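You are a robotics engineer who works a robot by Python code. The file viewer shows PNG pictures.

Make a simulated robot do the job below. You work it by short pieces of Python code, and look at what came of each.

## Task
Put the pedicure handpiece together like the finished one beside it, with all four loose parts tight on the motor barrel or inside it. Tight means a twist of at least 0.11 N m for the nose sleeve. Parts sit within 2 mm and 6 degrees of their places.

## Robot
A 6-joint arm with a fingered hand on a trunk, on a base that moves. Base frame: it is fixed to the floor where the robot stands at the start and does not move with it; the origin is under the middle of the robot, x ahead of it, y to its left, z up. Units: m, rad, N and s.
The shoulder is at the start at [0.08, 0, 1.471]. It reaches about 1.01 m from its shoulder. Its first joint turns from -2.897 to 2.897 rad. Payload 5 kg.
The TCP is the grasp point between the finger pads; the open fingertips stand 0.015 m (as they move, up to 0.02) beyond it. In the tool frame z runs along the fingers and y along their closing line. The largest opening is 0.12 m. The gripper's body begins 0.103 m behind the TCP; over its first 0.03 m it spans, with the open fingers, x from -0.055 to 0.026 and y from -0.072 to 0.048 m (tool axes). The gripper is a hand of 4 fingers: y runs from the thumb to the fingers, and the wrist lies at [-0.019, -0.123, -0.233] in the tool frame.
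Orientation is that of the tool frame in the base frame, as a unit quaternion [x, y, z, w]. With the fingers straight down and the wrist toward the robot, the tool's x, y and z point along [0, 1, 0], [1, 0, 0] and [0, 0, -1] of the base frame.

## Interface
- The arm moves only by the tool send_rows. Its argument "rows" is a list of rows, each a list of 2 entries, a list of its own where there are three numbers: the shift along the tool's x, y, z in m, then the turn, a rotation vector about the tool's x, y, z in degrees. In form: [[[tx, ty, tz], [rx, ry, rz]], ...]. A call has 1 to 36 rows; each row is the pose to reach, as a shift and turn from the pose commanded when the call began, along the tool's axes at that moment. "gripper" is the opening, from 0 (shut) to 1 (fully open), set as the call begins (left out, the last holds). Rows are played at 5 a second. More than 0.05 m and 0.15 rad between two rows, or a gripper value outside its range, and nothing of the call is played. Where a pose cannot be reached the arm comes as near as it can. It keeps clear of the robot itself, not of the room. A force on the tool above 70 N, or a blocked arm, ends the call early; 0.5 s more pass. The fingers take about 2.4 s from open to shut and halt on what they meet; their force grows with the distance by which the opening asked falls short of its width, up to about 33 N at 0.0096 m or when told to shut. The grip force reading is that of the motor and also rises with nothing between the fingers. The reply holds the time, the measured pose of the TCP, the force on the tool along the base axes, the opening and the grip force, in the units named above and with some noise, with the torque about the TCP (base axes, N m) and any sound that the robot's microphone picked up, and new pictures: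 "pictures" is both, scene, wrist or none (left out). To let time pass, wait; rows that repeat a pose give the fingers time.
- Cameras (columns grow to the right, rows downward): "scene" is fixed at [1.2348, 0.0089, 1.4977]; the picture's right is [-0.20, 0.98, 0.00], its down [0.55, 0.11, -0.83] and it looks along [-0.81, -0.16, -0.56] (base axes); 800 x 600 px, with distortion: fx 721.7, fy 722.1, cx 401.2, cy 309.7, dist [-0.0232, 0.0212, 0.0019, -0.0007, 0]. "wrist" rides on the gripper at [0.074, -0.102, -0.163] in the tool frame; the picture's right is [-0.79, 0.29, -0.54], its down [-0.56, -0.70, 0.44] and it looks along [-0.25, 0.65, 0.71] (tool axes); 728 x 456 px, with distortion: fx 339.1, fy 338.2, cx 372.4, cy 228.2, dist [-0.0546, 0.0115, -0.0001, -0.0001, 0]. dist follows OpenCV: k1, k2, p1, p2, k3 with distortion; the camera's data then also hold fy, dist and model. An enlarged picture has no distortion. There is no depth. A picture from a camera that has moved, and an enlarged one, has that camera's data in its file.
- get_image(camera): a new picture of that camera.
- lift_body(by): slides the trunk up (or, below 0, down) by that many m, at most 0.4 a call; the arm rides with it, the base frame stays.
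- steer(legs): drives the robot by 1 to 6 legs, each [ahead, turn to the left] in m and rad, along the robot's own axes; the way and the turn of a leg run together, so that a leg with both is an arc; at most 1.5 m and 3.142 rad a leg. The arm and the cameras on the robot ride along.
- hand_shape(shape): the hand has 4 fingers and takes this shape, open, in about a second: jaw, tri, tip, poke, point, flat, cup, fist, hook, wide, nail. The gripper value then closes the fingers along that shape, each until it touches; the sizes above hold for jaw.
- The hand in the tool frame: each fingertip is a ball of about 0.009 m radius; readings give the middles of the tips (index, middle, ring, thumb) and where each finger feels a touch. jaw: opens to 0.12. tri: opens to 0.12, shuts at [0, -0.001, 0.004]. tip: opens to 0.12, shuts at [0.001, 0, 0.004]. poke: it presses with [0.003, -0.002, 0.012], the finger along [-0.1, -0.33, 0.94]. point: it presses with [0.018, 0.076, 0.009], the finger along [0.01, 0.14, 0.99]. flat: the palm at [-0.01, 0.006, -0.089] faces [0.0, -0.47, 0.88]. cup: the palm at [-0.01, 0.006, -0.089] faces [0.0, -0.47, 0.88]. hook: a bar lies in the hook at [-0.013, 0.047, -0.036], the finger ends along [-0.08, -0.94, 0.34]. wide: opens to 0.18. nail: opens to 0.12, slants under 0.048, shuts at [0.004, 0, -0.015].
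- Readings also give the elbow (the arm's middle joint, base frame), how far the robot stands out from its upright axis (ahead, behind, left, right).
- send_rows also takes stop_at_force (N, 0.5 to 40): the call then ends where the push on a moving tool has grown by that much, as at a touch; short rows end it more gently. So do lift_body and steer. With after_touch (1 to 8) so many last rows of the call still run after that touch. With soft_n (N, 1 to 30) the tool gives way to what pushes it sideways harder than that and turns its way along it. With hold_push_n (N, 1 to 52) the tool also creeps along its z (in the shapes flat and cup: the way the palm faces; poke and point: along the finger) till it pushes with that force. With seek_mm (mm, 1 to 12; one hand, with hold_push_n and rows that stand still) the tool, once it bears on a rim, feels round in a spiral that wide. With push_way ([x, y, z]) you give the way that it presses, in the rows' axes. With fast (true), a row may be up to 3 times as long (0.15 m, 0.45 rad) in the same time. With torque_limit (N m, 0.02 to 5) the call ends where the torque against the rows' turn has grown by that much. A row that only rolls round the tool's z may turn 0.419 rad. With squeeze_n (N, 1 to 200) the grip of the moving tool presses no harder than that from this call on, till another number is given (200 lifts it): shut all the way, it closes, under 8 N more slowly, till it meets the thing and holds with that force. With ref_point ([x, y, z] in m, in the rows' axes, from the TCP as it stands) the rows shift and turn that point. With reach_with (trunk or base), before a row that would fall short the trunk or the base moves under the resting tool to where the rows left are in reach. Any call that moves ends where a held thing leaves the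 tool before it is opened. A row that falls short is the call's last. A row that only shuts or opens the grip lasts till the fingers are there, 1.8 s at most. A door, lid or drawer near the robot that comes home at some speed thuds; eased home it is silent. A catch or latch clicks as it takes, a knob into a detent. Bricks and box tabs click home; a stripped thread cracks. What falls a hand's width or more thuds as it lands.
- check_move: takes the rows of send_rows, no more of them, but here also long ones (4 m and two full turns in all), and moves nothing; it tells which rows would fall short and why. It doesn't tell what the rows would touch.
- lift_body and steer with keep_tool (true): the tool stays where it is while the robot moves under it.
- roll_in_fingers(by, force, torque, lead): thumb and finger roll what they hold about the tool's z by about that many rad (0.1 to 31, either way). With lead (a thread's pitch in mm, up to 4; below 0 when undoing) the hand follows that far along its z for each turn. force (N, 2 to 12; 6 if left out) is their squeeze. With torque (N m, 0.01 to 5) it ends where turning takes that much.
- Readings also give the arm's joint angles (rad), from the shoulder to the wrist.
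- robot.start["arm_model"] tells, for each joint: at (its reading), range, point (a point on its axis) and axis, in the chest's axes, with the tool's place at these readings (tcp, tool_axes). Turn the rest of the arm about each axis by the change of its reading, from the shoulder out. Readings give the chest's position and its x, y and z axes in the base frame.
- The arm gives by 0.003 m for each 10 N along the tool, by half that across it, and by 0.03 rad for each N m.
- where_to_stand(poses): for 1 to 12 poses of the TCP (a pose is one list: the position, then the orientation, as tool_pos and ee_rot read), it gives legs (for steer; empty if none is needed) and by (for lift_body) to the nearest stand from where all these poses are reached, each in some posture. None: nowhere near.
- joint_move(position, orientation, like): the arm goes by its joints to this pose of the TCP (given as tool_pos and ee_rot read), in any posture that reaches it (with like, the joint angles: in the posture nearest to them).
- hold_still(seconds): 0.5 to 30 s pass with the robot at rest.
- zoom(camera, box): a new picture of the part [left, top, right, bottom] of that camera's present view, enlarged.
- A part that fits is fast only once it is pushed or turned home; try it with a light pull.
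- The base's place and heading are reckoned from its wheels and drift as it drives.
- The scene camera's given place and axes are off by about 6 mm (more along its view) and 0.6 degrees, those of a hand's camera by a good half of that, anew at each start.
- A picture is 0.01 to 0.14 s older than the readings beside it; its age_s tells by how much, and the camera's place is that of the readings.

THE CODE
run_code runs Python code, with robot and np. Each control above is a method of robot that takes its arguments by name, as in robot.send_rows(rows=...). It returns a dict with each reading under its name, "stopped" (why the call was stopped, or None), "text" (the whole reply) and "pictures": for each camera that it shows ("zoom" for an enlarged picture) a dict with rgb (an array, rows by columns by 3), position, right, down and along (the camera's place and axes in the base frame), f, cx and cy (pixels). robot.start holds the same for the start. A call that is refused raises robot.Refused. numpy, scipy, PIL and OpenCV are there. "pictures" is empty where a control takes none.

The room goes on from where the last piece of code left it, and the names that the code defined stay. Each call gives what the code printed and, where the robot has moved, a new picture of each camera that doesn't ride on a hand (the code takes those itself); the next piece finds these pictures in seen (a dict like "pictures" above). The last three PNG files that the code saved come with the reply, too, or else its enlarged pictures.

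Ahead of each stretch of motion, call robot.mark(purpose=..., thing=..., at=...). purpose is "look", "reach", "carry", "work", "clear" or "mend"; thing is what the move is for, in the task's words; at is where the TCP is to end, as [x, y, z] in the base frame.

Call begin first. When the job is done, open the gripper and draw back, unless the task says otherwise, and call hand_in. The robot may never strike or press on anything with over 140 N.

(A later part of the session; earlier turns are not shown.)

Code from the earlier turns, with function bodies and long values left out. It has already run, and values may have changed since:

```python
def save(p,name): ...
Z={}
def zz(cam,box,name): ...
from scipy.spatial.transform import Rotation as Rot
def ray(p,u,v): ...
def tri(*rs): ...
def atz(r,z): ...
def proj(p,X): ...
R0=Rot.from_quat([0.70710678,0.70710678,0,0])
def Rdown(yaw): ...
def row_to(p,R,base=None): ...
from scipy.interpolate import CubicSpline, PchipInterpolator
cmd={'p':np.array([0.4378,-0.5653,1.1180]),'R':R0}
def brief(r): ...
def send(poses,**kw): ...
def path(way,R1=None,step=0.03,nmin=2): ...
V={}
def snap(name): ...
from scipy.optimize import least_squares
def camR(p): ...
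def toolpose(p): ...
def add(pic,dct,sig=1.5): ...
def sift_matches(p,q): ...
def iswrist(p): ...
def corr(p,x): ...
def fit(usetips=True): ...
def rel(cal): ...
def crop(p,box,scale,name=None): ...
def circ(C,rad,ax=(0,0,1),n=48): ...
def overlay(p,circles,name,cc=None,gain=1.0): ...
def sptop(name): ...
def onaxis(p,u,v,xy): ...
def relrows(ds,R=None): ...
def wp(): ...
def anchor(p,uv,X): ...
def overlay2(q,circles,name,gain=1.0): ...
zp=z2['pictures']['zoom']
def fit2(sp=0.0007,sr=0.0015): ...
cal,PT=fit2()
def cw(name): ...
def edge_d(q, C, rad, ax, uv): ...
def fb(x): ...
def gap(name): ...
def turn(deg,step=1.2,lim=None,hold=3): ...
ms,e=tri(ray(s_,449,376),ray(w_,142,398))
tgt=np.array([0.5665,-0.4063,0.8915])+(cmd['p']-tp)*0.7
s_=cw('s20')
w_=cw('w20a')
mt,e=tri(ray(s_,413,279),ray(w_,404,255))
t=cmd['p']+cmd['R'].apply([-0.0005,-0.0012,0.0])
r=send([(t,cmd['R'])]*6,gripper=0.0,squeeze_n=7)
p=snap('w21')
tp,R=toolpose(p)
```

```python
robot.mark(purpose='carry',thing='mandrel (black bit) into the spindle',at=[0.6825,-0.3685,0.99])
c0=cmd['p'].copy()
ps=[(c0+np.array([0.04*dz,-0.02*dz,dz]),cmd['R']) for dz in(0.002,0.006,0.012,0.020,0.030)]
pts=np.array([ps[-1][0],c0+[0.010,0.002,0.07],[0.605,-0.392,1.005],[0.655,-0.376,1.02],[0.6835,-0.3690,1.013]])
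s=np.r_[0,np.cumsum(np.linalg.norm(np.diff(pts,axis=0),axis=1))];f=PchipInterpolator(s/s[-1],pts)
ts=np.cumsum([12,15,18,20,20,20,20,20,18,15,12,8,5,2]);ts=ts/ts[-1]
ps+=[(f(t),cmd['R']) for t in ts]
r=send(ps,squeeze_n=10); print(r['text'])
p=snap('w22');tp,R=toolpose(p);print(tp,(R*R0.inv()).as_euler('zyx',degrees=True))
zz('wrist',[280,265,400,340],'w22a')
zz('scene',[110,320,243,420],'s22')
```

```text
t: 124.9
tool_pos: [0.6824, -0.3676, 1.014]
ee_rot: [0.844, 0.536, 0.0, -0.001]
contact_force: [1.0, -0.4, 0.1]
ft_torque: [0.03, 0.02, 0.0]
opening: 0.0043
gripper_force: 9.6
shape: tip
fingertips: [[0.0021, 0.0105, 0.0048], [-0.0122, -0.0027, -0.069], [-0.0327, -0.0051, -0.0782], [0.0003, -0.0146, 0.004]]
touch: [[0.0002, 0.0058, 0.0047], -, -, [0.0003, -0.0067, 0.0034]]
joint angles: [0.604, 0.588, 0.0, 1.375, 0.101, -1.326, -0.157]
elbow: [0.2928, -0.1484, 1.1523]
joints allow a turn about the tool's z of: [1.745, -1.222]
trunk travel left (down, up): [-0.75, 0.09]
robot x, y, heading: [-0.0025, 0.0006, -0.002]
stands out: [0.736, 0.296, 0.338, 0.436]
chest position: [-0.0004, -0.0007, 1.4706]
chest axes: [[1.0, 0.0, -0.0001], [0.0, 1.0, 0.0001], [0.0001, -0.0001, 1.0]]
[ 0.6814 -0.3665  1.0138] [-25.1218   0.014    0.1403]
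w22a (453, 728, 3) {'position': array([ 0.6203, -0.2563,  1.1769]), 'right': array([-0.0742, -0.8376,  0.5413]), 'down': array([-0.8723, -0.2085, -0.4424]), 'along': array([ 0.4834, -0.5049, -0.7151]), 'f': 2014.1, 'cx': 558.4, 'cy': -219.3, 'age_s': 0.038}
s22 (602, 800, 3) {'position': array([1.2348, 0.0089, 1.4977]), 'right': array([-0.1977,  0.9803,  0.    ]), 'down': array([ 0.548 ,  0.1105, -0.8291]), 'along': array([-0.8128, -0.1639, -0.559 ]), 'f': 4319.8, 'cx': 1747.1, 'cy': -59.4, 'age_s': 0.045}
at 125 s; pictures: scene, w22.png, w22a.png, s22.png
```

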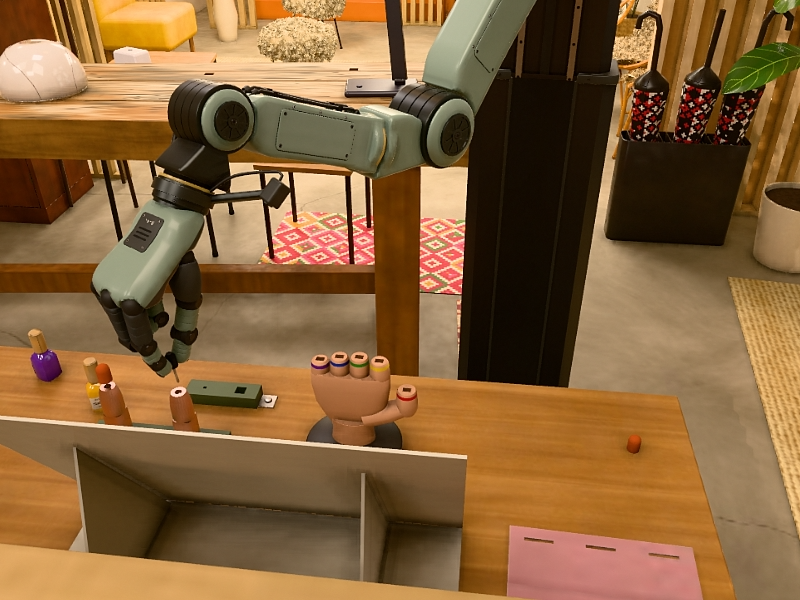

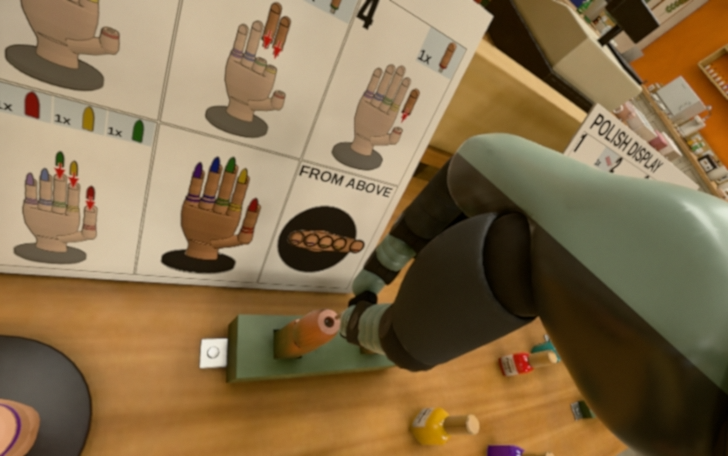

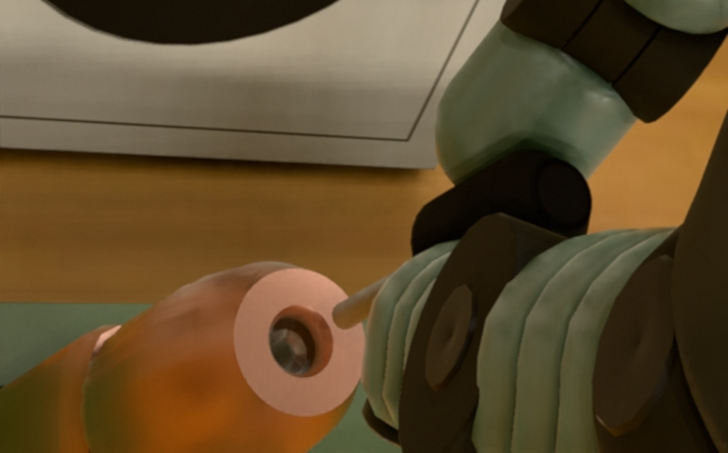

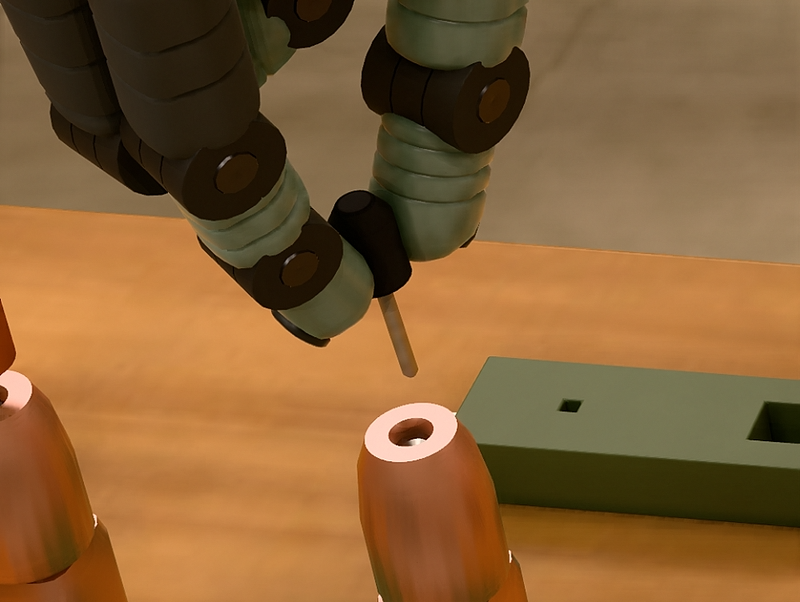

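```python
s_=cw('s22');w_=cw('w22a')
mt,e=tri(ray(s_,354,201),ray(w_,562,192));print('top',mt,e)
mb,e=tri(ray(s_,409.5,371),ray(w_,344,315));print('tip',mb,e)
st,e=tri(ray(s_,411,432),ray(w_,301.5,341.5));print('hole',st,e)
ax=mt-mb;L=np.linalg.norm(ax);ax/=L;print(ax,L,np.degrees(np.arccos(ax[2])))
cs=[(mt,0.0032,ax),(mt-ax*0.004,0.0057,ax),(mt-ax*0.018,0.0057,ax),(mb,0.0015,ax),(mb+ax*0.012,0.0015,ax),(st,0.0041),(st,0.0084)]
overlay2(crop(s_,[310,170,490,480],3.2),cs,'o1',1.5);overlay2(crop(w_,[220,130,610,430],3),cs,'o2',1.8)
```

```text
top [ 0.6821 -0.3676  1.0198] [0.0006, 0.0006]
tip [ 0.6804 -0.3654  0.9787] [0.0007, 0.0007]
hole [ 0.6812 -0.3675  0.964 ] [0.0007, 0.0007]
[ 0.0417 -0.0541  0.9977] 0.0412236439540875 3.917703020090454
at 125 s; pictures: o1.png, o2.png
```

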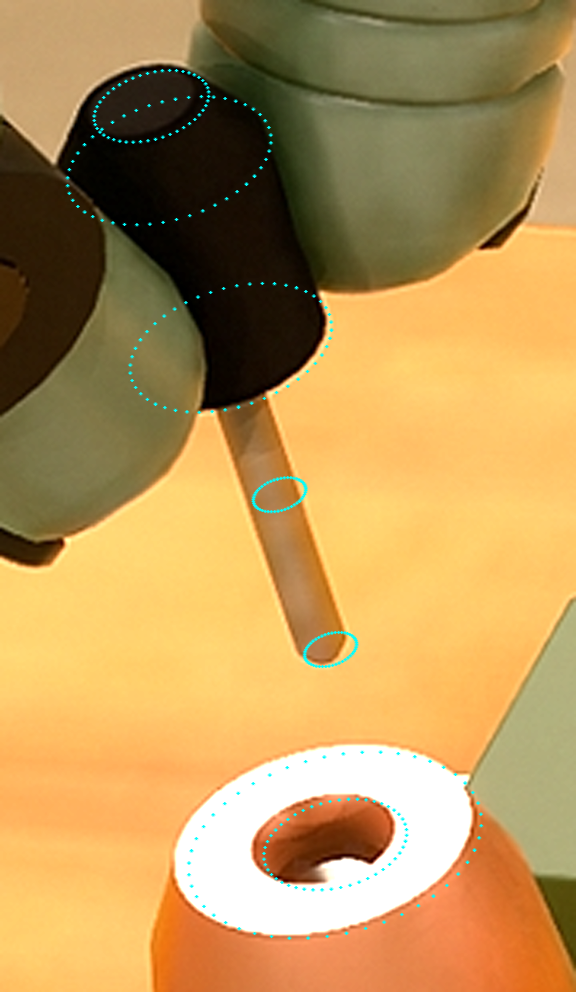

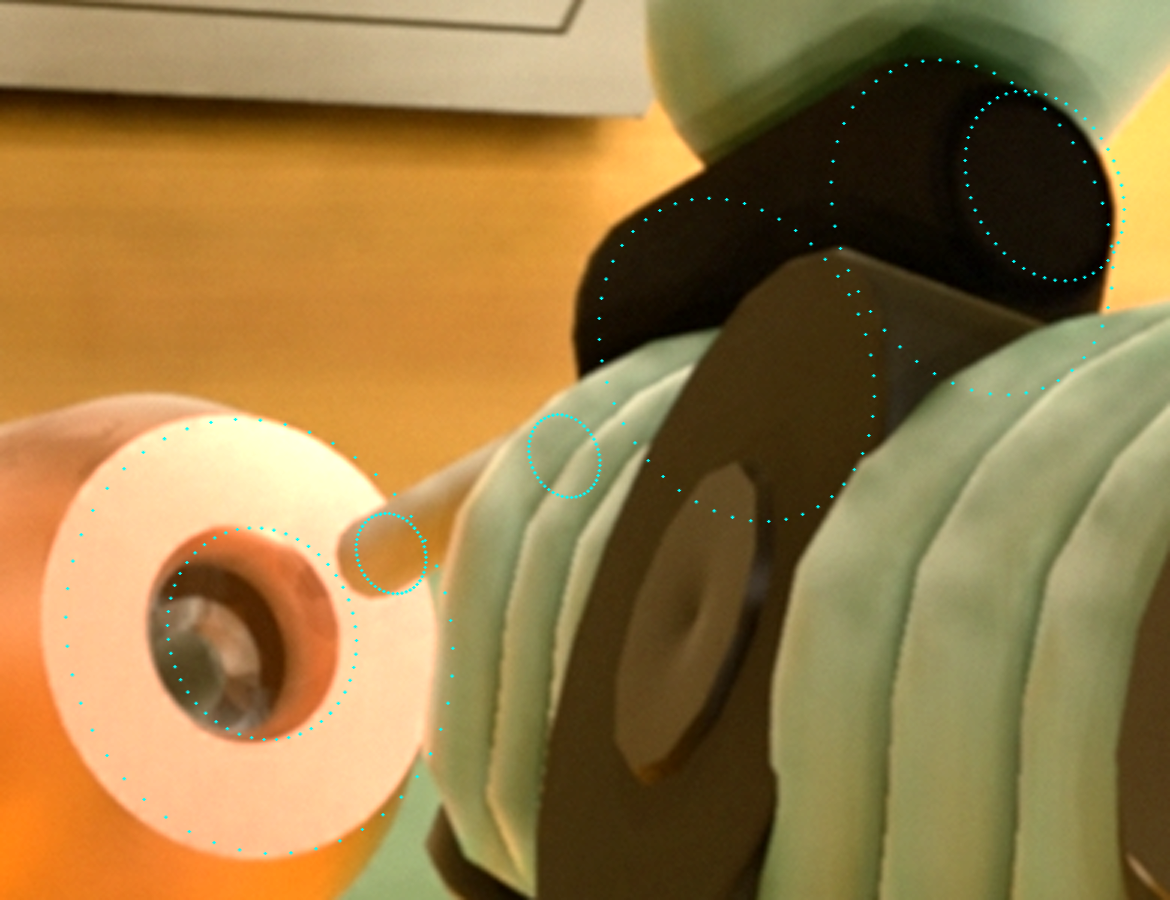

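```python
dR=Rot.from_rotvec(np.cross(ax,[0,0,1]))
tip_new=st+[0,0,0.002]
tcp_new=tip_new+dR.apply(tp-mb)
delta=tcp_new-tp;print(delta)
tgt=cmd['p']+delta;Rt=dR*cmd['R']
r=send(path([tgt],Rt,step=0.005)+[(tgt,Rt)]); brief(r)
p=snap('w23');tp,R=toolpose(p);print(tp,tcp_new)
zz('wrist',[280,265,400,340],'w23a')
zz('scene',[110,330,243,430],'s23')
```

```text
[-0.0007 -0.0002 -0.0126]
{'t': 126.1, 'stopped': None, 'tool_pos': [0.6814, -0.368, 1.0005], 'ee_rot': [0.843, 0.536, 0.003, 0.032], 'contact_force': [0.7, 0.2, 0.4], 'ft_torque': [0.01, 0.03, 0.01], 'opening': 0.0043, 'gripper_force': 10.0, 'fingertips': [[0.0021, 0.0105, 0.0048], [-0.0122, -0.0027, -0.069], [-0.0327, -0.0051, -0.0782], [0.0003, -0.0146, 0.004]]}
[ 0.6813 -0.3696  0.9996] [ 0.6807 -0.3667  1.0012]
w23a (453, 728, 3) {'position': array([ 0.6139, -0.2509,  1.154 ]), 'right': array([-0.0972, -0.8078,  0.5814]), 'down': array([-0.8541, -0.2321, -0.4654]), 'along': array([ 0.5108, -0.5419, -0.6674]), 'f': 2014.1, 'cx': 558.4, 'cy': -219.3, 'age_s': 0.05}
s23 (602, 800, 3) {'position': array([1.2348, 0.0089, 1.4977]), 'right': array([-0.1977,  0.9803,  0.    ]), 'down': array([ 0.548 ,  0.1105, -0.8291]), 'along': array([-0.8128, -0.1639, -0.559 ]), 'f': 4319.8, 'cx': 1747.1, 'cy': -119.3, 'age_s': 0.023}
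at 126 s; pictures: scene, w23.png, w23a.png, s23.png
```

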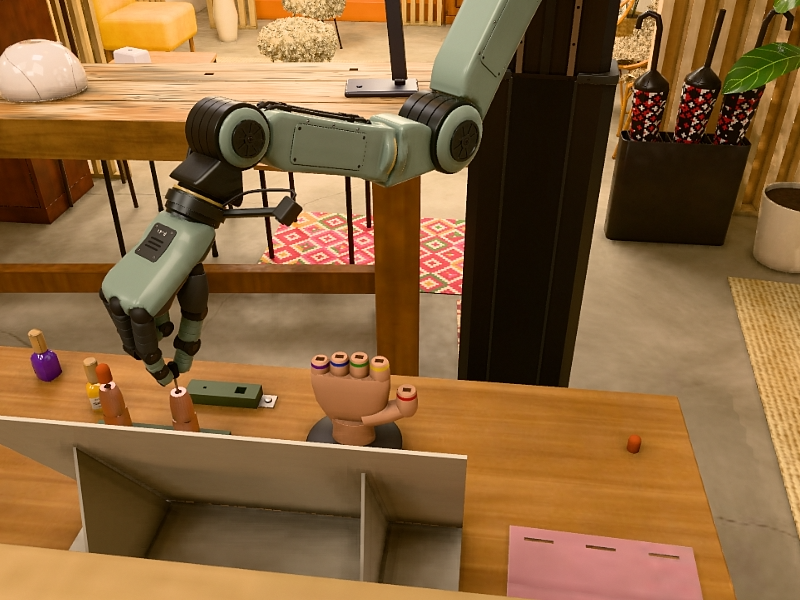

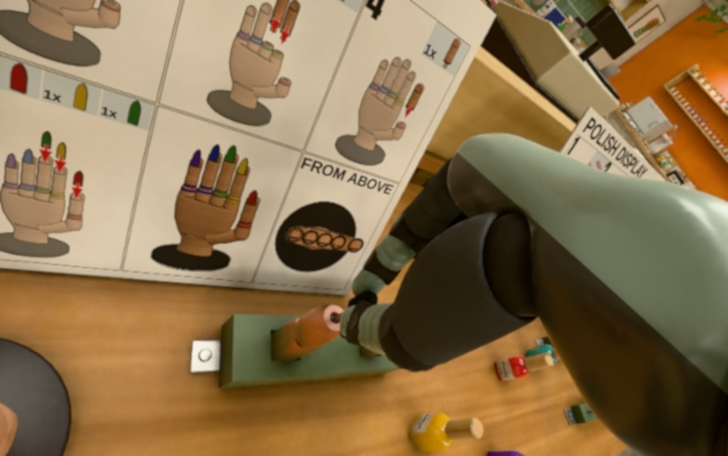

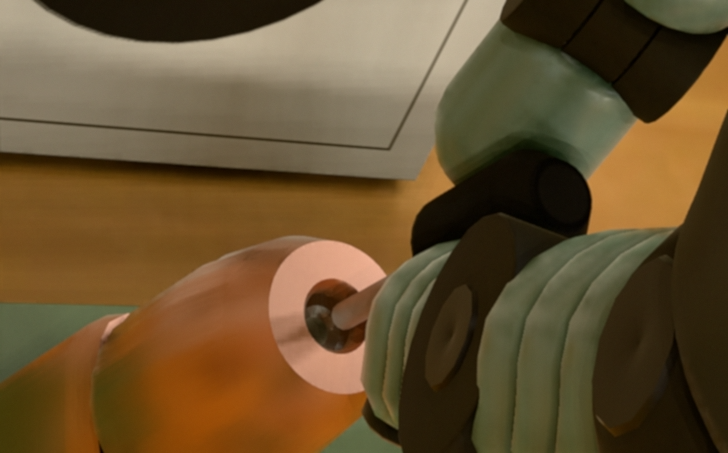

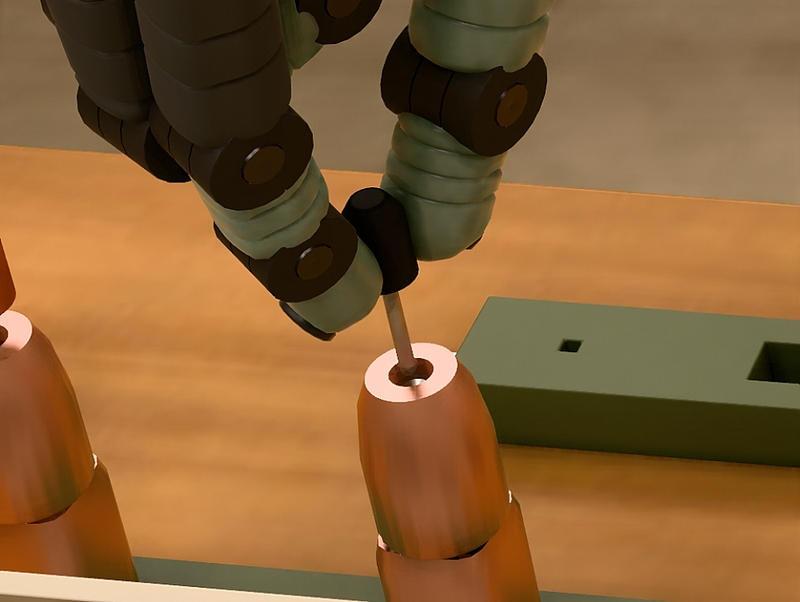

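```python
s_=cw('s23');w_=cw('w23a')
mt,e=tri(ray(s_,367.5,198),ray(w_,562,192));print('top',mt,e)
mb,e=tri(ray(s_,407.5,367),ray(w_,344,315));print('tip',mb,e)
st,e=tri(ray(s_,411,372),ray(w_,335,316));print('hole',st,e)
ax=mt-mb;L=np.linalg.norm(ax);ax/=L;print(ax,L,mb-st)
cs=[(mb,0.0015,ax),(st,0.0041),(st,0.0084),(st-[0,0,0.0048],0.0025),(st-[0,0,0.0048],0.0015)]
overlay2(crop(s_,[350,310,470,420],7),cs,'o1',1.0);overlay2(crop(w_,[260,230,410,400],5),cs,'o2',1.5)
```

```text
top [ 0.6813 -0.3688  1.0063] [0.0002, 0.0002]
tip [ 0.6812 -0.3688  0.9654] [0.0001, 0.0001]
hole [ 0.6813 -0.3682  0.9644] [0.0001, 0.0001]
[ 0.0027 -0.0014  1.    ] 0.04085885696802516 [-0.0001 -0.0006  0.001 ]
at 126 s; pictures: o1.png, o2.png
```

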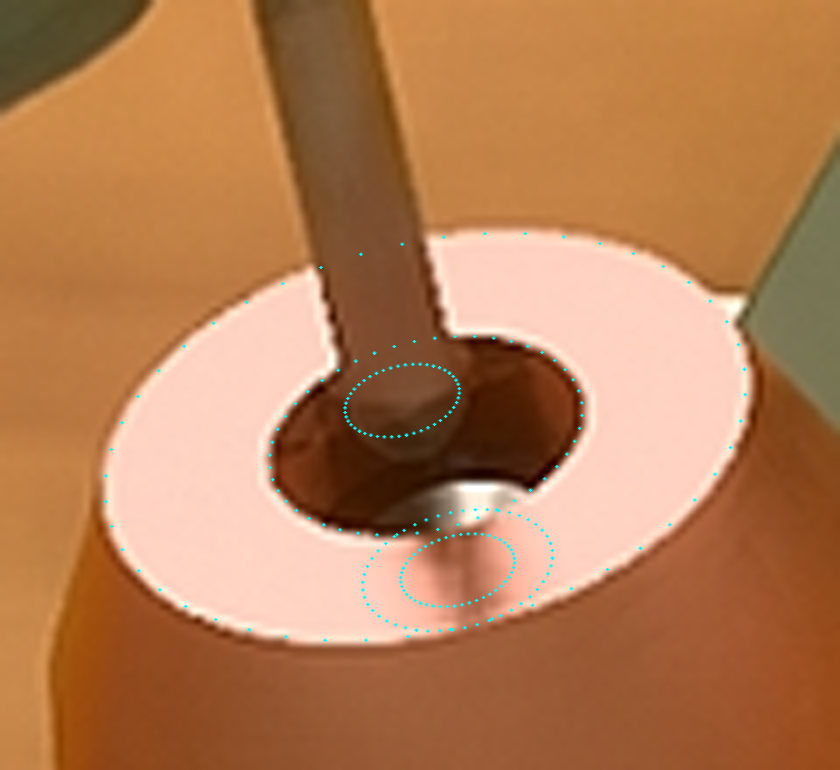

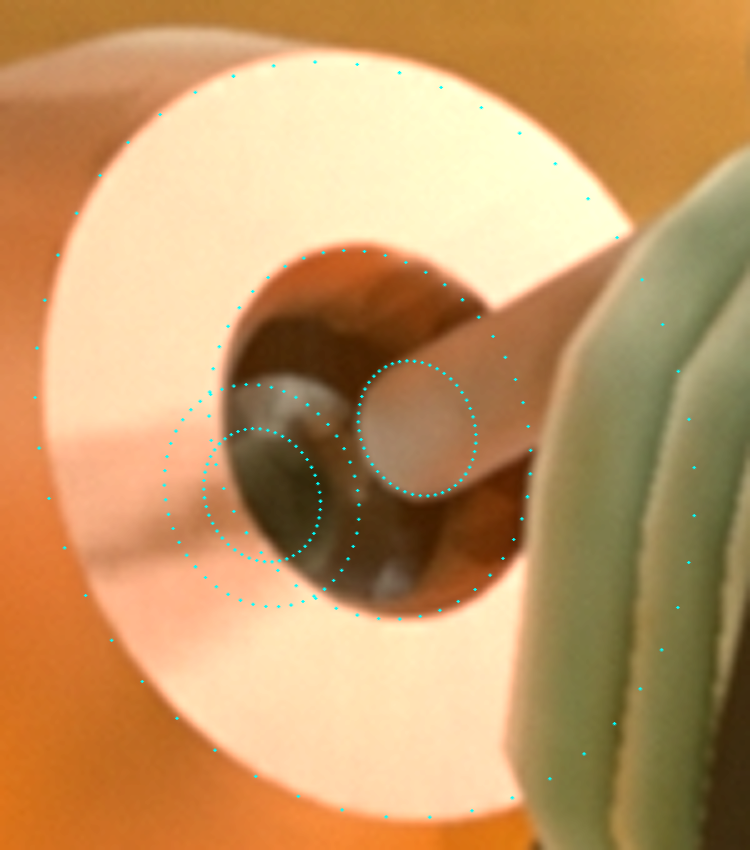

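```python
c0=cmd['p']+[0.0,0.0004,0]
ps=[(c0+[0,0,-dz],cmd['R']) for dz in np.arange(1,19)*0.001]
r=send(ps,stop_at_force=3); print(r['text'])
p=snap('w24');tp,R=toolpose(p);print(tp)
zz('wrist',[280,265,400,340],'w24a')
zz('scene',[90,340,223,440],'s24')
```

```text
t: 130.5
tool_pos: [0.6816, -0.3669, 0.9854]
ee_rot: [0.843, 0.536, 0.003, 0.032]
contact_force: [0.0, -0.5, 1.0]
ft_torque: [0.0, 0.0, 0.0]
opening: 0.0041
gripper_force: 10.6
shape: tip
fingertips: [[0.0021, 0.0105, 0.0048], [-0.0122, -0.0027, -0.069], [-0.0327, -0.0051, -0.0782], [0.0003, -0.0146, 0.004]]
touch: [[0.001, 0.0048, 0.0048], -, -, [0.0019, -0.0071, 0.0035]]
joint angles: [0.597, 0.524, 0.0, 1.377, 0.084, -1.201, -0.169]
elbow: [0.2746, -0.1323, 1.1392]
joints allow a turn about the tool's z of: [1.745, -1.222]
trunk travel left (down, up): [-0.75, 0.09]
robot x, y, heading: [-0.0025, 0.0006, -0.002]
stands out: [0.731, 0.296, 0.338, 0.43]
chest position: [-0.0004, -0.0007, 1.4706]
chest axes: [[1.0, 0.0, 0.0], [0.0, 1.0, 0.0001], [0.0, -0.0001, 1.0]]
heard: snap
stopped in row 18: the force on the tool changed by as much as was asked; the commanded pose now lies on the row's line, as far along as the tool got
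[ 0.6812 -0.3677  0.9841]
w24a (453, 728, 3) {'position': array([ 0.6142, -0.2489,  1.1386]), 'right': array([-0.0971, -0.8075,  0.5818]), 'down': array([-0.8551, -0.2314, -0.4639]), 'along': array([ 0.5093, -0.5426, -0.668 ]), 'f': 2014.1, 'cx': 558.4, 'cy': -219.3, 'age_s': 0.043}
s24 (602, 800, 3) {'position': array([1.2348, 0.0089, 1.4977]), 'right': array([-0.1977,  0.9803,  0.    ]), 'down': array([ 0.548 ,  0.1105, -0.8291]), 'along': array([-0.8128, -0.1639, -0.559 ]), 'f': 4319.8, 'cx': 1867.4, 'cy': -179.4, 'age_s': 0.05}
at 131 s; pictures: scene, w24.png, w24a.png, s24.png
```

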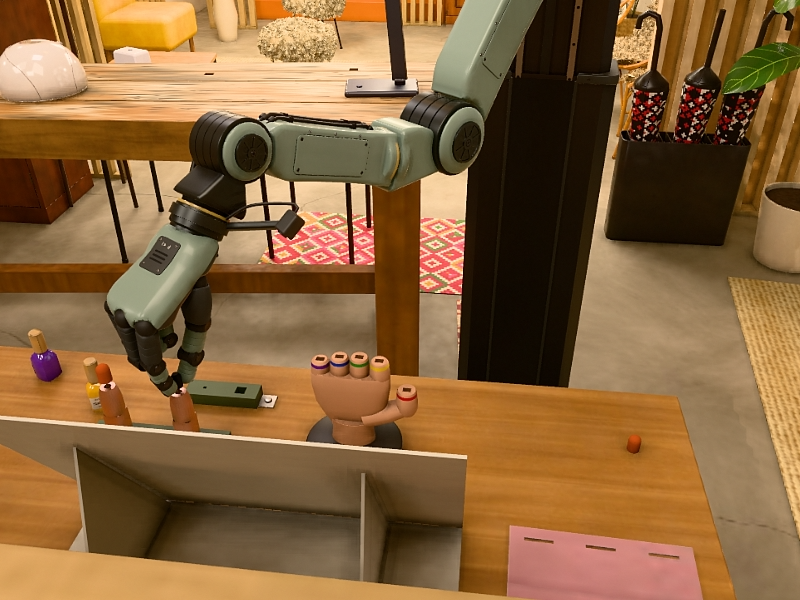

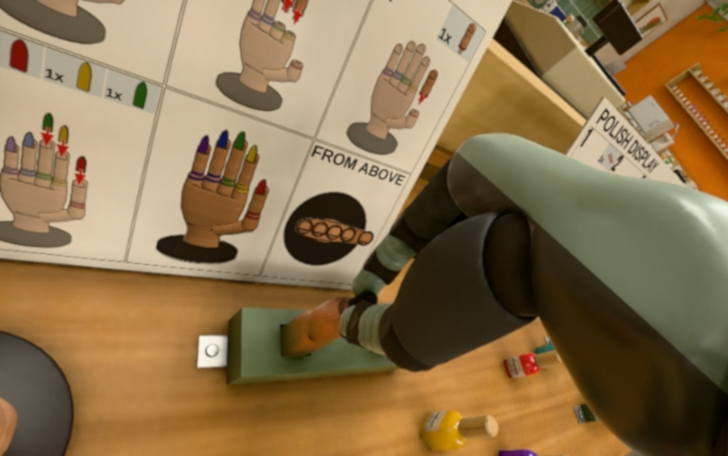

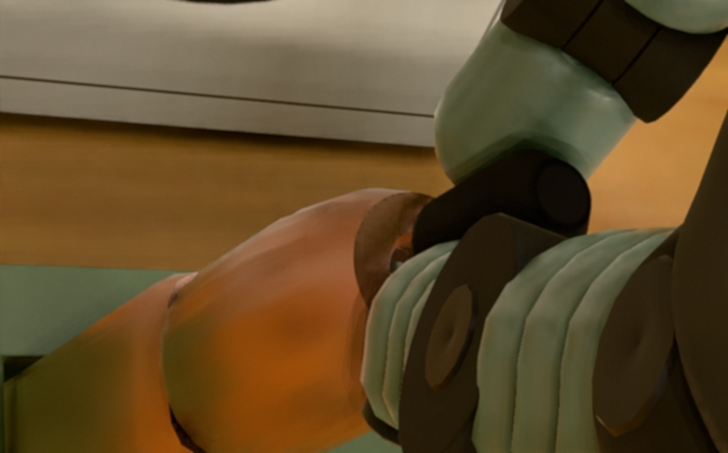

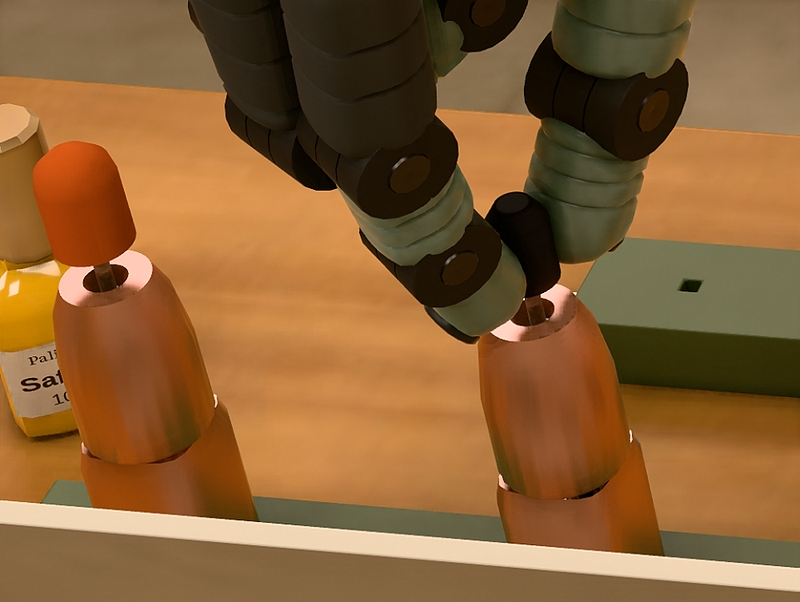

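```python
def look(name,box=[140,345,220,425]):
    p=robot.zoom(camera='scene',box=box)['pictures']['zoom'];Z[name]=p;save(p,name+'.png');return p
robot.mark(purpose='work',thing='press the mandrel home and check it with a light pull',at=[0.6812,-0.3677,0.984])
s_=cw('s24');w_=cw('w24a');print('top',tri(ray(s_,512,203),ray(w_,561,191)),'sleeve',onaxis(s_,532,312,[0.6813,-0.3677]))
look('m0')
ds=[np.array([-0.0005,0.0005,-0.006])*k for k in(0.3,0.6,0.85,1,1,1)]
r=robot.send_rows(rows=relrows(ds),squeeze_n=14);print(r['text'])
look('m1')
```

```text
top (array([ 0.6813, -0.3669,  0.9911]), [0.0, 0.0]) sleeve [ 0.6814 -0.3679  0.9645]
t: 131.8
tool_pos: [0.6805, -0.3682, 0.9839]
ee_rot: [0.844, 0.536, 0.005, 0.036]
contact_force: [0.1, -0.5, 6.9]
mean force: [-0.25, 0.37, 8.32]
ft_torque: [-0.03, -0.02, 0.0]
opening: 0.0051
gripper_force: 14.2
shape: tip
fingertips: [[0.0021, 0.0105, 0.0048], [-0.0122, -0.0027, -0.069], [-0.0327, -0.0051, -0.0782], [0.0005, -0.0128, 0.0032]]
touch: [[0.0013, 0.0052, 0.0051], -, -, [0.0014, -0.0063, 0.0042]]
joint angles: [0.597, 0.522, 0.0, 1.372, 0.086, -1.189, -0.171]
elbow: [0.2728, -0.1325, 1.1369]
joints allow a turn about the tool's z of: [1.745, -1.222]
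trunk travel left (down, up): [-0.75, 0.09]
robot x, y, heading: [-0.0025, 0.0006, -0.002]
stands out: [0.73, 0.296, 0.338, 0.431]
chest position: [-0.0012, 0.0011, 1.4701]
chest axes: [[1.0, 0.0, 0.0007], [0.0, 1.0, -0.0003], [-0.0007, 0.0003, 1.0]]
at 132 s; pictures: scene, m0.png, m1.png
```

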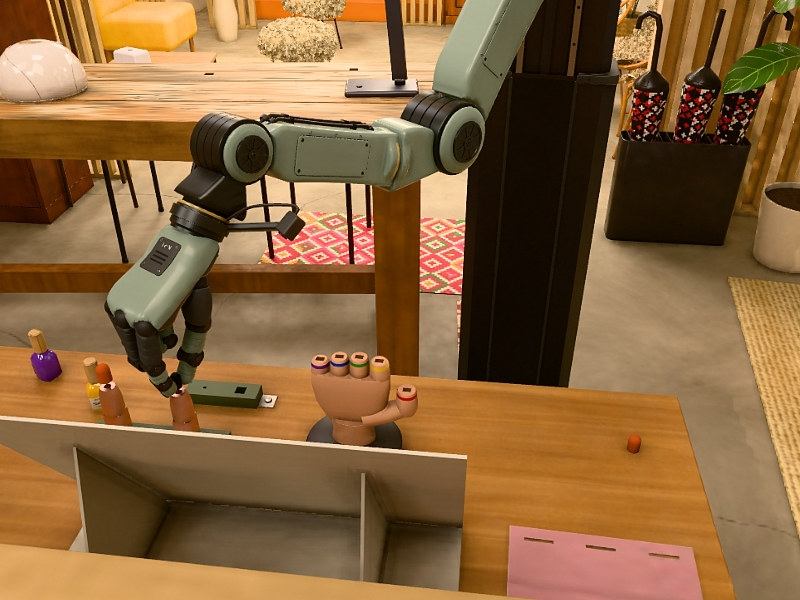

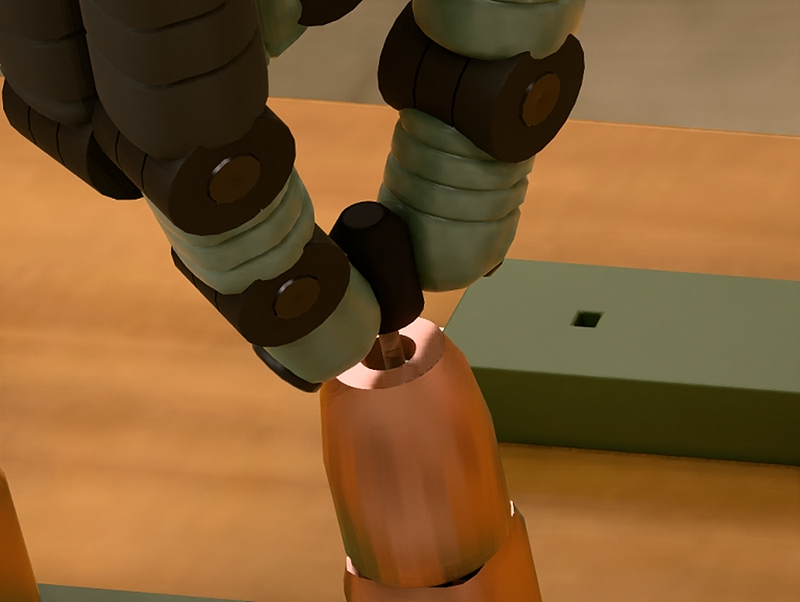

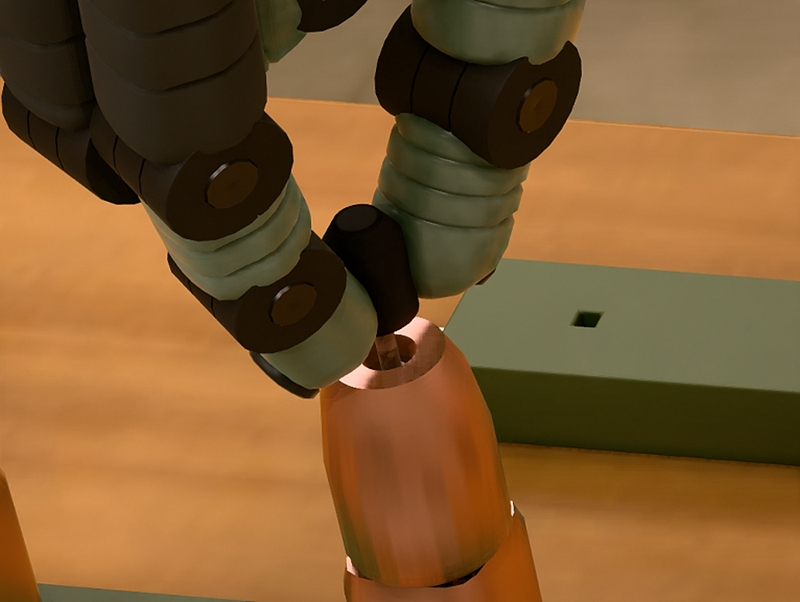

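```python
ds=[np.array([0.0005,-0.0005,0.009])*k for k in(0.3,0.6,0.8,0.92,1,1,1,1)]
r=robot.send_rows(rows=relrows(ds),squeeze_n=8);print(r['text'])
look('m2');p=wp();tp,R=toolpose(p);print(tp)
```

```text
t: 133.5
tool_pos: [0.681, -0.3696, 0.9873]
ee_rot: [0.844, 0.536, 0.003, 0.033]
contact_force: [0.3, -0.9, -1.6]
mean force: [0.04, -0.18, -2.09]
ft_torque: [0.02, -0.01, 0.01]
opening: 0.0061
gripper_force: 7.5
shape: tip
fingertips: [[0.0024, 0.0123, 0.0043], [-0.0122, -0.0027, -0.069], [-0.0327, -0.0051, -0.0782], [0.0007, -0.0145, 0.0025]]
touch: [[0.0025, 0.0051, 0.0051], -, -, [0.001, -0.0056, 0.0047]]
joint angles: [0.599, 0.527, 0.0, 1.381, 0.086, -1.206, -0.171]
elbow: [0.2795, -0.1337, 1.14]
joints allow a turn about the tool's z of: [1.745, -1.222]
trunk travel left (down, up): [-0.75, 0.09]
robot x, y, heading: [-0.0025, 0.0006, -0.002]
stands out: [0.73, 0.296, 0.338, 0.432]
chest position: [0.0008, -0.0006, 1.4703]
chest axes: [[1.0, 0.0, -0.0003], [0.0, 1.0, 0.0002], [0.0003, -0.0002, 1.0]]
[ 0.6818 -0.3687  0.987 ]
at 134 s; pictures: scene, m2.png
```

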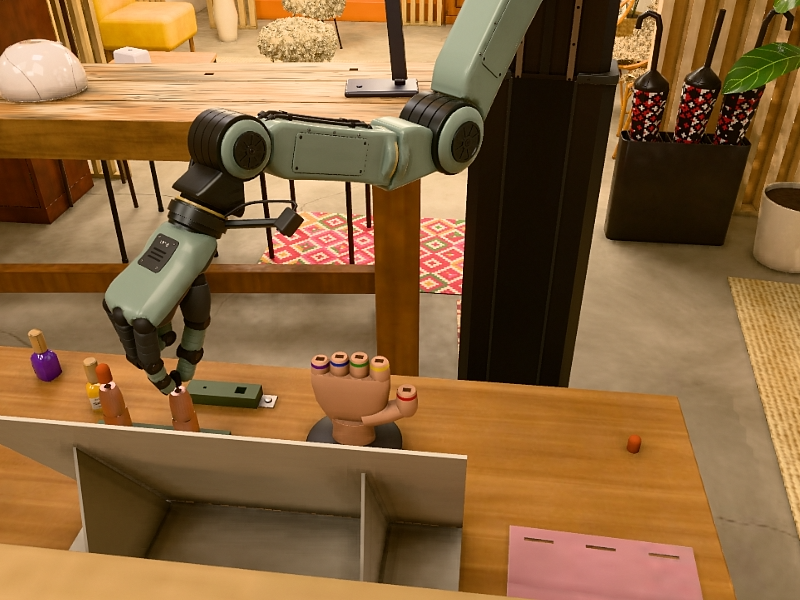

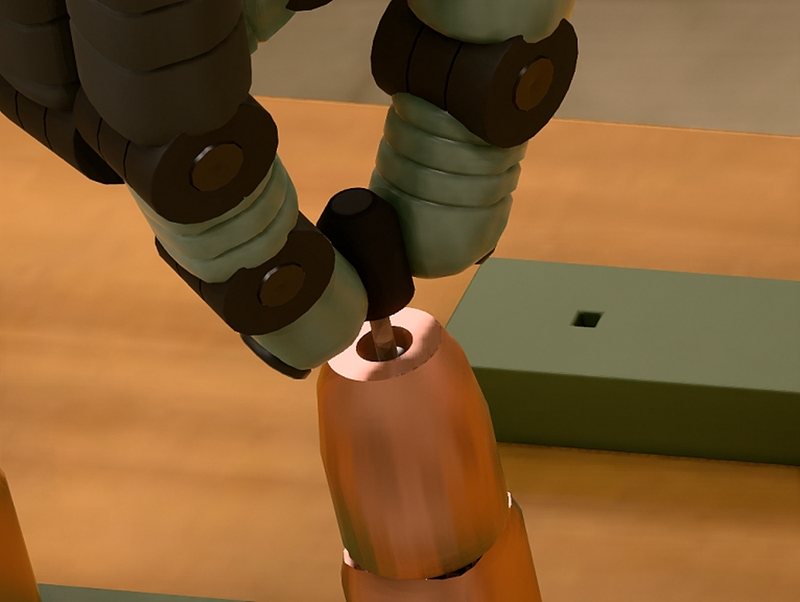

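```python
robot.mark(purpose='clear',thing='mandrel',at=[0.6812,-0.3677,1.02])
ds=[np.array([0,0.0003,-0.0035])*k for k in(0.5,0.9,1,1)]
r=robot.send_rows(rows=relrows(ds));brief(r);print(r.get('mean force'))
r=robot.send_rows(rows=[[[0,0,0],[0,0,0]]],gripper=0.24);brief(r)
p=wp();tp,R=toolpose(p);print(tp);cmd['p']=tp
V['w25']=p;zz('wrist',[300,255,420,330],'w25a');zz('scene',[90,340,223,440],'s25')
zpc=corr(zp,cal);cb=atz(ray(zpc,635,207),0.8507);print('cap base',cb)
```

```text
{'t': 134.4, 'stopped': None, 'tool_pos': [0.6818, -0.3694, 0.9841], 'ee_rot': [0.844, 0.536, 0.003, 0.033], 'contact_force': [-0.1, 0.1, 1.0], 'ft_torque': [0.0, 0.0, 0.0], 'opening': 0.0062, 'gripper_force': 7.7, 'fingertips': [[0.0024, 0.0123, 0.0043], [-0.0122, -0.0027, -0.069], [-0.0327, -0.0051, -0.0782], [0.0007, -0.0145, 0.0025]]}
None
{'t': 136.1, 'stopped': None, 'tool_pos': [0.6819, -0.3676, 0.9833], 'ee_rot': [0.844, 0.536, 0.003, 0.033], 'contact_force': [0.0, -0.5, 0.2], 'ft_torque': [-0.01, 0.02, 0.0], 'opening': 0.0294, 'gripper_force': 0.1, 'fingertips': [[0.0011, 0.0235, 0.0047], [-0.0106, -0.0045, -0.0564], [-0.0335, -0.0078, -0.0667], [-0.0001, -0.0248, 0.0035]]}
[ 0.6821 -0.3677  0.9831]
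w25a (453, 728, 3) {'position': array([ 0.6148, -0.249 ,  1.1375]), 'right': array([-0.0976, -0.8077,  0.5814]), 'down': array([-0.8543, -0.2317, -0.4653]), 'along': array([ 0.5106, -0.5421, -0.6674]), 'f': 2023.4, 'cx': 438.5, 'cy': -160.3, 'age_s': 0.035}
s25 (602, 800, 3) {'position': array([1.2348, 0.0089, 1.4977]), 'right': array([-0.1977,  0.9803,  0.    ]), 'down': array([ 0.548 ,  0.1105, -0.8291]), 'along': array([-0.8128, -0.1639, -0.559 ]), 'f': 4319.8, 'cx': 1867.4, 'cy': -179.4, 'age_s': 0.041}
cap base [0.5546 0.1589 0.8507]
at 136 s; pictures: scene, w25a.png, s25.png
```

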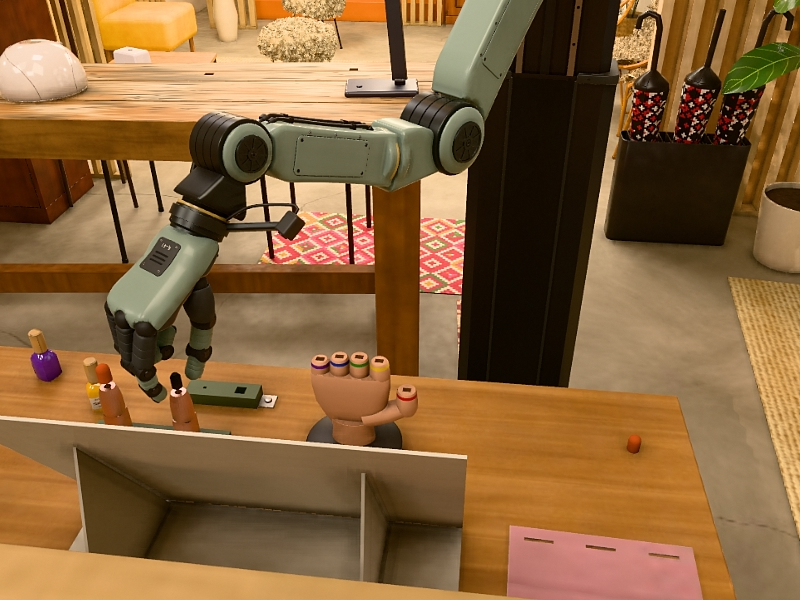

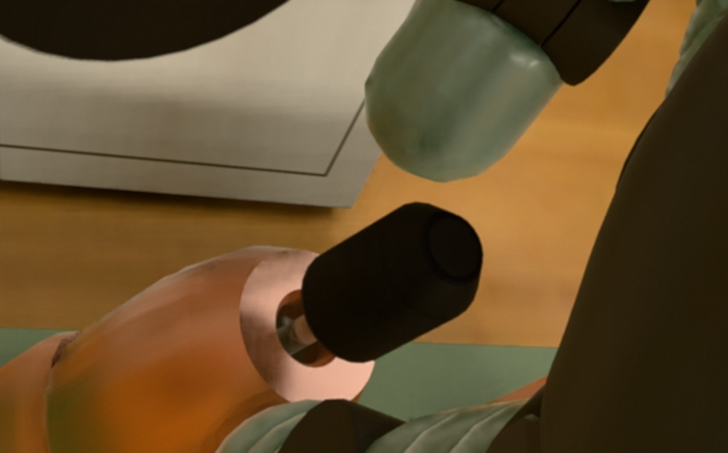

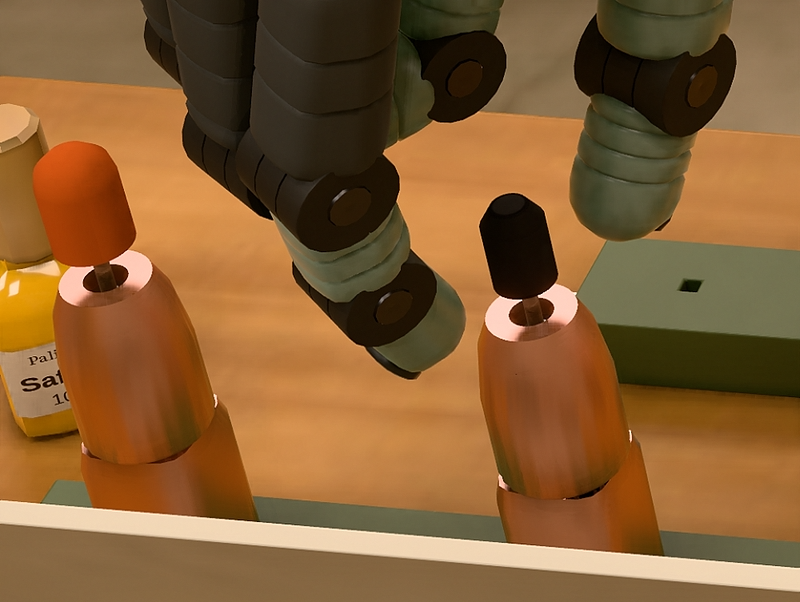

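```python
s_=cw('s25');w_=cw('w25a');MT,e=tri(ray(s_,508,204),ray(w_,456,246));print('mandrel top',MT,e)
robot.mark(purpose='reach',thing='orange sanding cap',at=[0.5546,0.158,0.866])
c0=cmd['p'].copy()
ps=path([c0+[-0.001,0,0.032],[0.668,-0.33,1.047],[0.635,-0.20,1.058],[0.595,-0.04,1.035],[0.562,0.12,0.965],[0.5546,0.158,0.905]],Rdown(-25),step=0.04)
print(len(ps),[np.round(p[0],3).tolist() for p in ps[:7]])
ck=robot.check_move(rows=[row_to(p,R) for p,R in ps]);print(ck['text'][:200])
assert ck['text'].startswith('every row')
r=send(ps);brief(r)
p=snap('w26');tp,R=toolpose(p);print(tp,(R*R0.inv()).as_euler('zyx',degrees=True))
zz('wrist',[290,250,430,338],'w26a')
zz('scene',[575,370,708,470],'s26')
```

```text
mandrel top [ 0.6822 -0.3673  0.9917] [0.0002, 0.0002]
24 [[0.682, -0.368, 0.987], [0.682, -0.368, 0.997], [0.681, -0.368, 1.011], [0.679, -0.362, 1.027], [0.672, -0.341, 1.043], [0.664, -0.317, 1.049], [0.656, -0.287, 1.053]]
every row is in reach
fingertips at the last pose, as now bent (base frame): [[0.576, 0.148, 0.901], [0.544, 0.15, 0.962], [0.532, 0.131, 0.972], [0.531, 0.168, 0.903]]
{'t': 141.3, 'stopped': None, 'tool_pos': [0.5547, 0.1572, 0.9038], 'ee_rot': [0.844, 0.537, -0.003, 0.002], 'contact_force': [0.8, -0.3, 0.4], 'ft_torque': [-0.05, 0.03, 0.02], 'opening': 0.0293, 'gripper_force': 0.1, 'fingertips': [[0.0011, 0.0235, 0.0047], [-0.0106, -0.0045, -0.0564], [-0.0332, -0.0084, -0.0657], [-0.0001, -0.0248, 0.0035]]}
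[0.5554 0.1581 0.904 ] [-24.9637   0.1565  -0.1868]
w26a (453, 728, 3) {'position': array([0.4944, 0.2691, 1.0666]), 'right': array([-0.0705, -0.8347,  0.5462]), 'down': array([-0.8727, -0.2134, -0.439 ]), 'along': array([ 0.483 , -0.5077, -0.7134]), 'f': 1723.9, 'cx': 427.7, 'cy': -111.2, 'age_s': 0.027}
s26 (602, 800, 3) {'position': array([1.2348, 0.0089, 1.4977]), 'right': array([-0.1977,  0.9803,  0.    ]), 'down': array([ 0.548 ,  0.1105, -0.8291]), 'along': array([-0.8128, -0.1639, -0.559 ]), 'f': 4306.3, 'cx': -1038.9, 'cy': -358.0, 'age_s': 0.034}
at 141 s; pictures: scene, w26.png, w26a.png, s26.png
```

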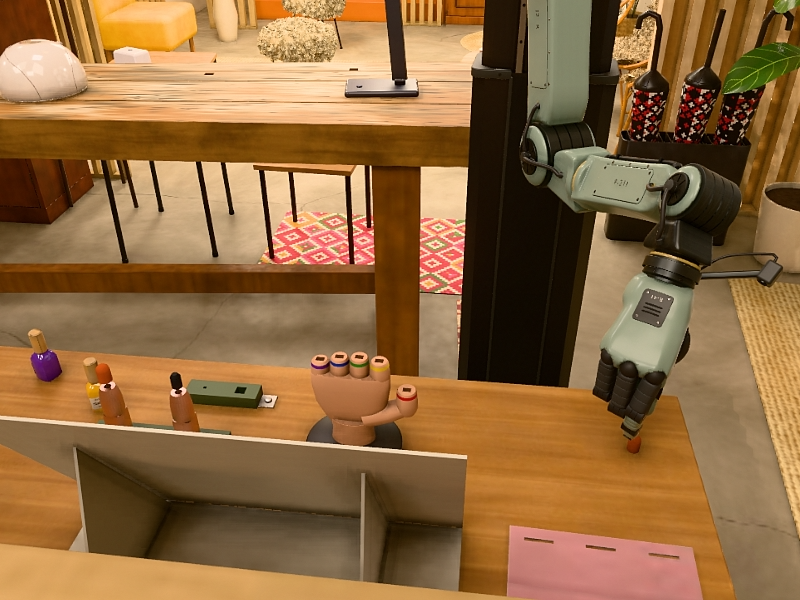

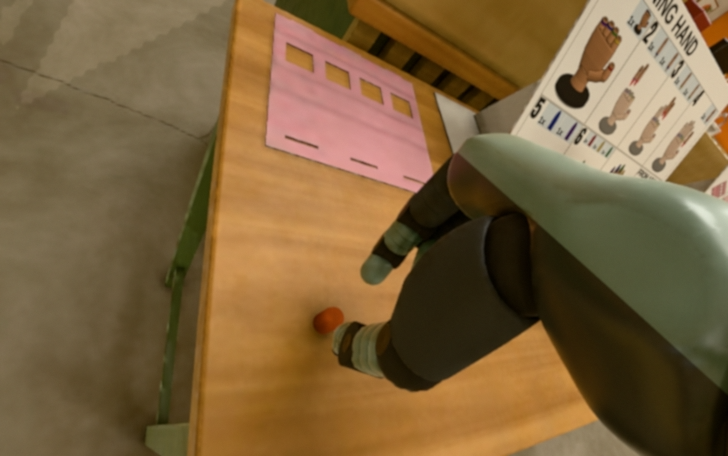

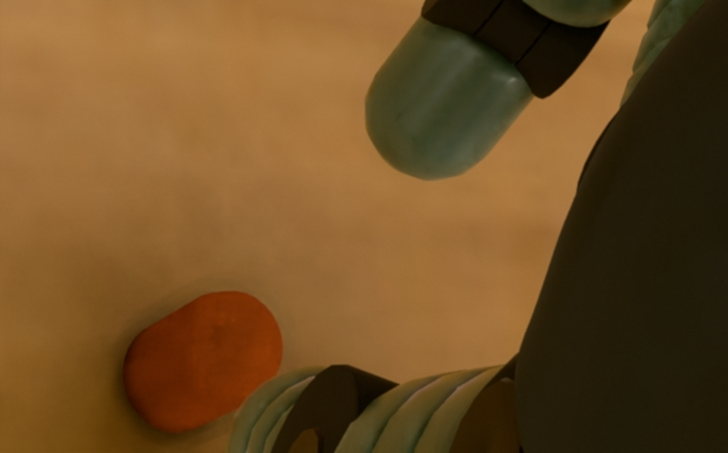

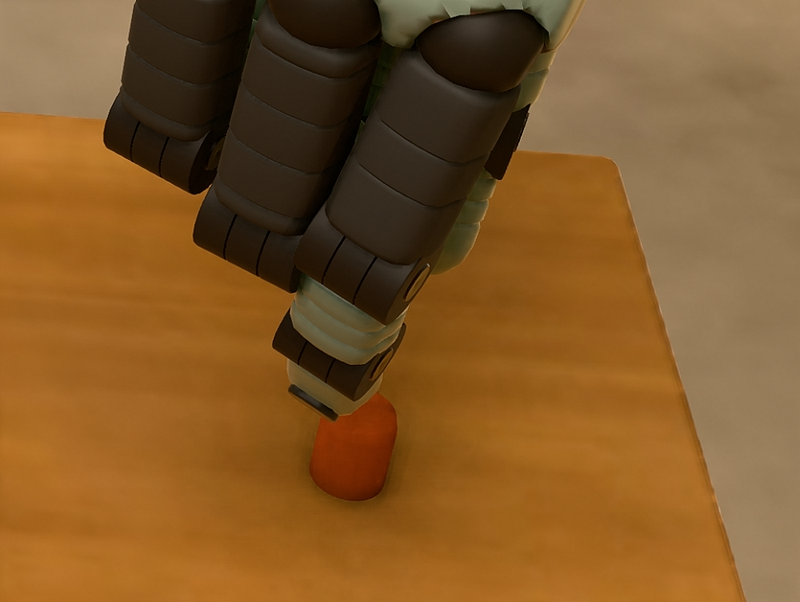

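```python
s_=cw('s26');w_=cw('w26a')
E=[(s_,uv) for uv in[(310,468),(315,483),(330,496),(352,501),(372,496),(384,484)]]+[(w_,uv) for uv in[(124,372),(128,398),(142,420),(165,432),(185,431),(130,347)]]
s=least_squares(lambda x:[edge_d(q,x[:3],x[3],np.array([0,0,1.]),uv)*1000 for q,uv in E],[0.5546,0.159,0.851,0.0075]);print(s.x,np.round(s.fun,2))
cb=s.x[:3];rc=s.x[3]
cs=[(cb,rc),(cb+[0,0,0.0145],rc),(cb+[0,0,0.021],0.0035)]
overlay2(crop(s_,[280,370,420,520],5),cs,'o1',1.3);overlay2(crop(w_,[100,270,310,450],4),cs,'o2',1.5)
print(R.inv().apply(cb-tp))
```

```text
[0.5542 0.1594 0.8493 0.0076] [ 0.48  0.32  0.23 -0.52 -1.24 -0.7   0.77  0.59  0.3  -0.3  -0.88  0.97]
[ 0.0009 -0.0015  0.0547]
at 141 s; pictures: o1.png, o2.png
```

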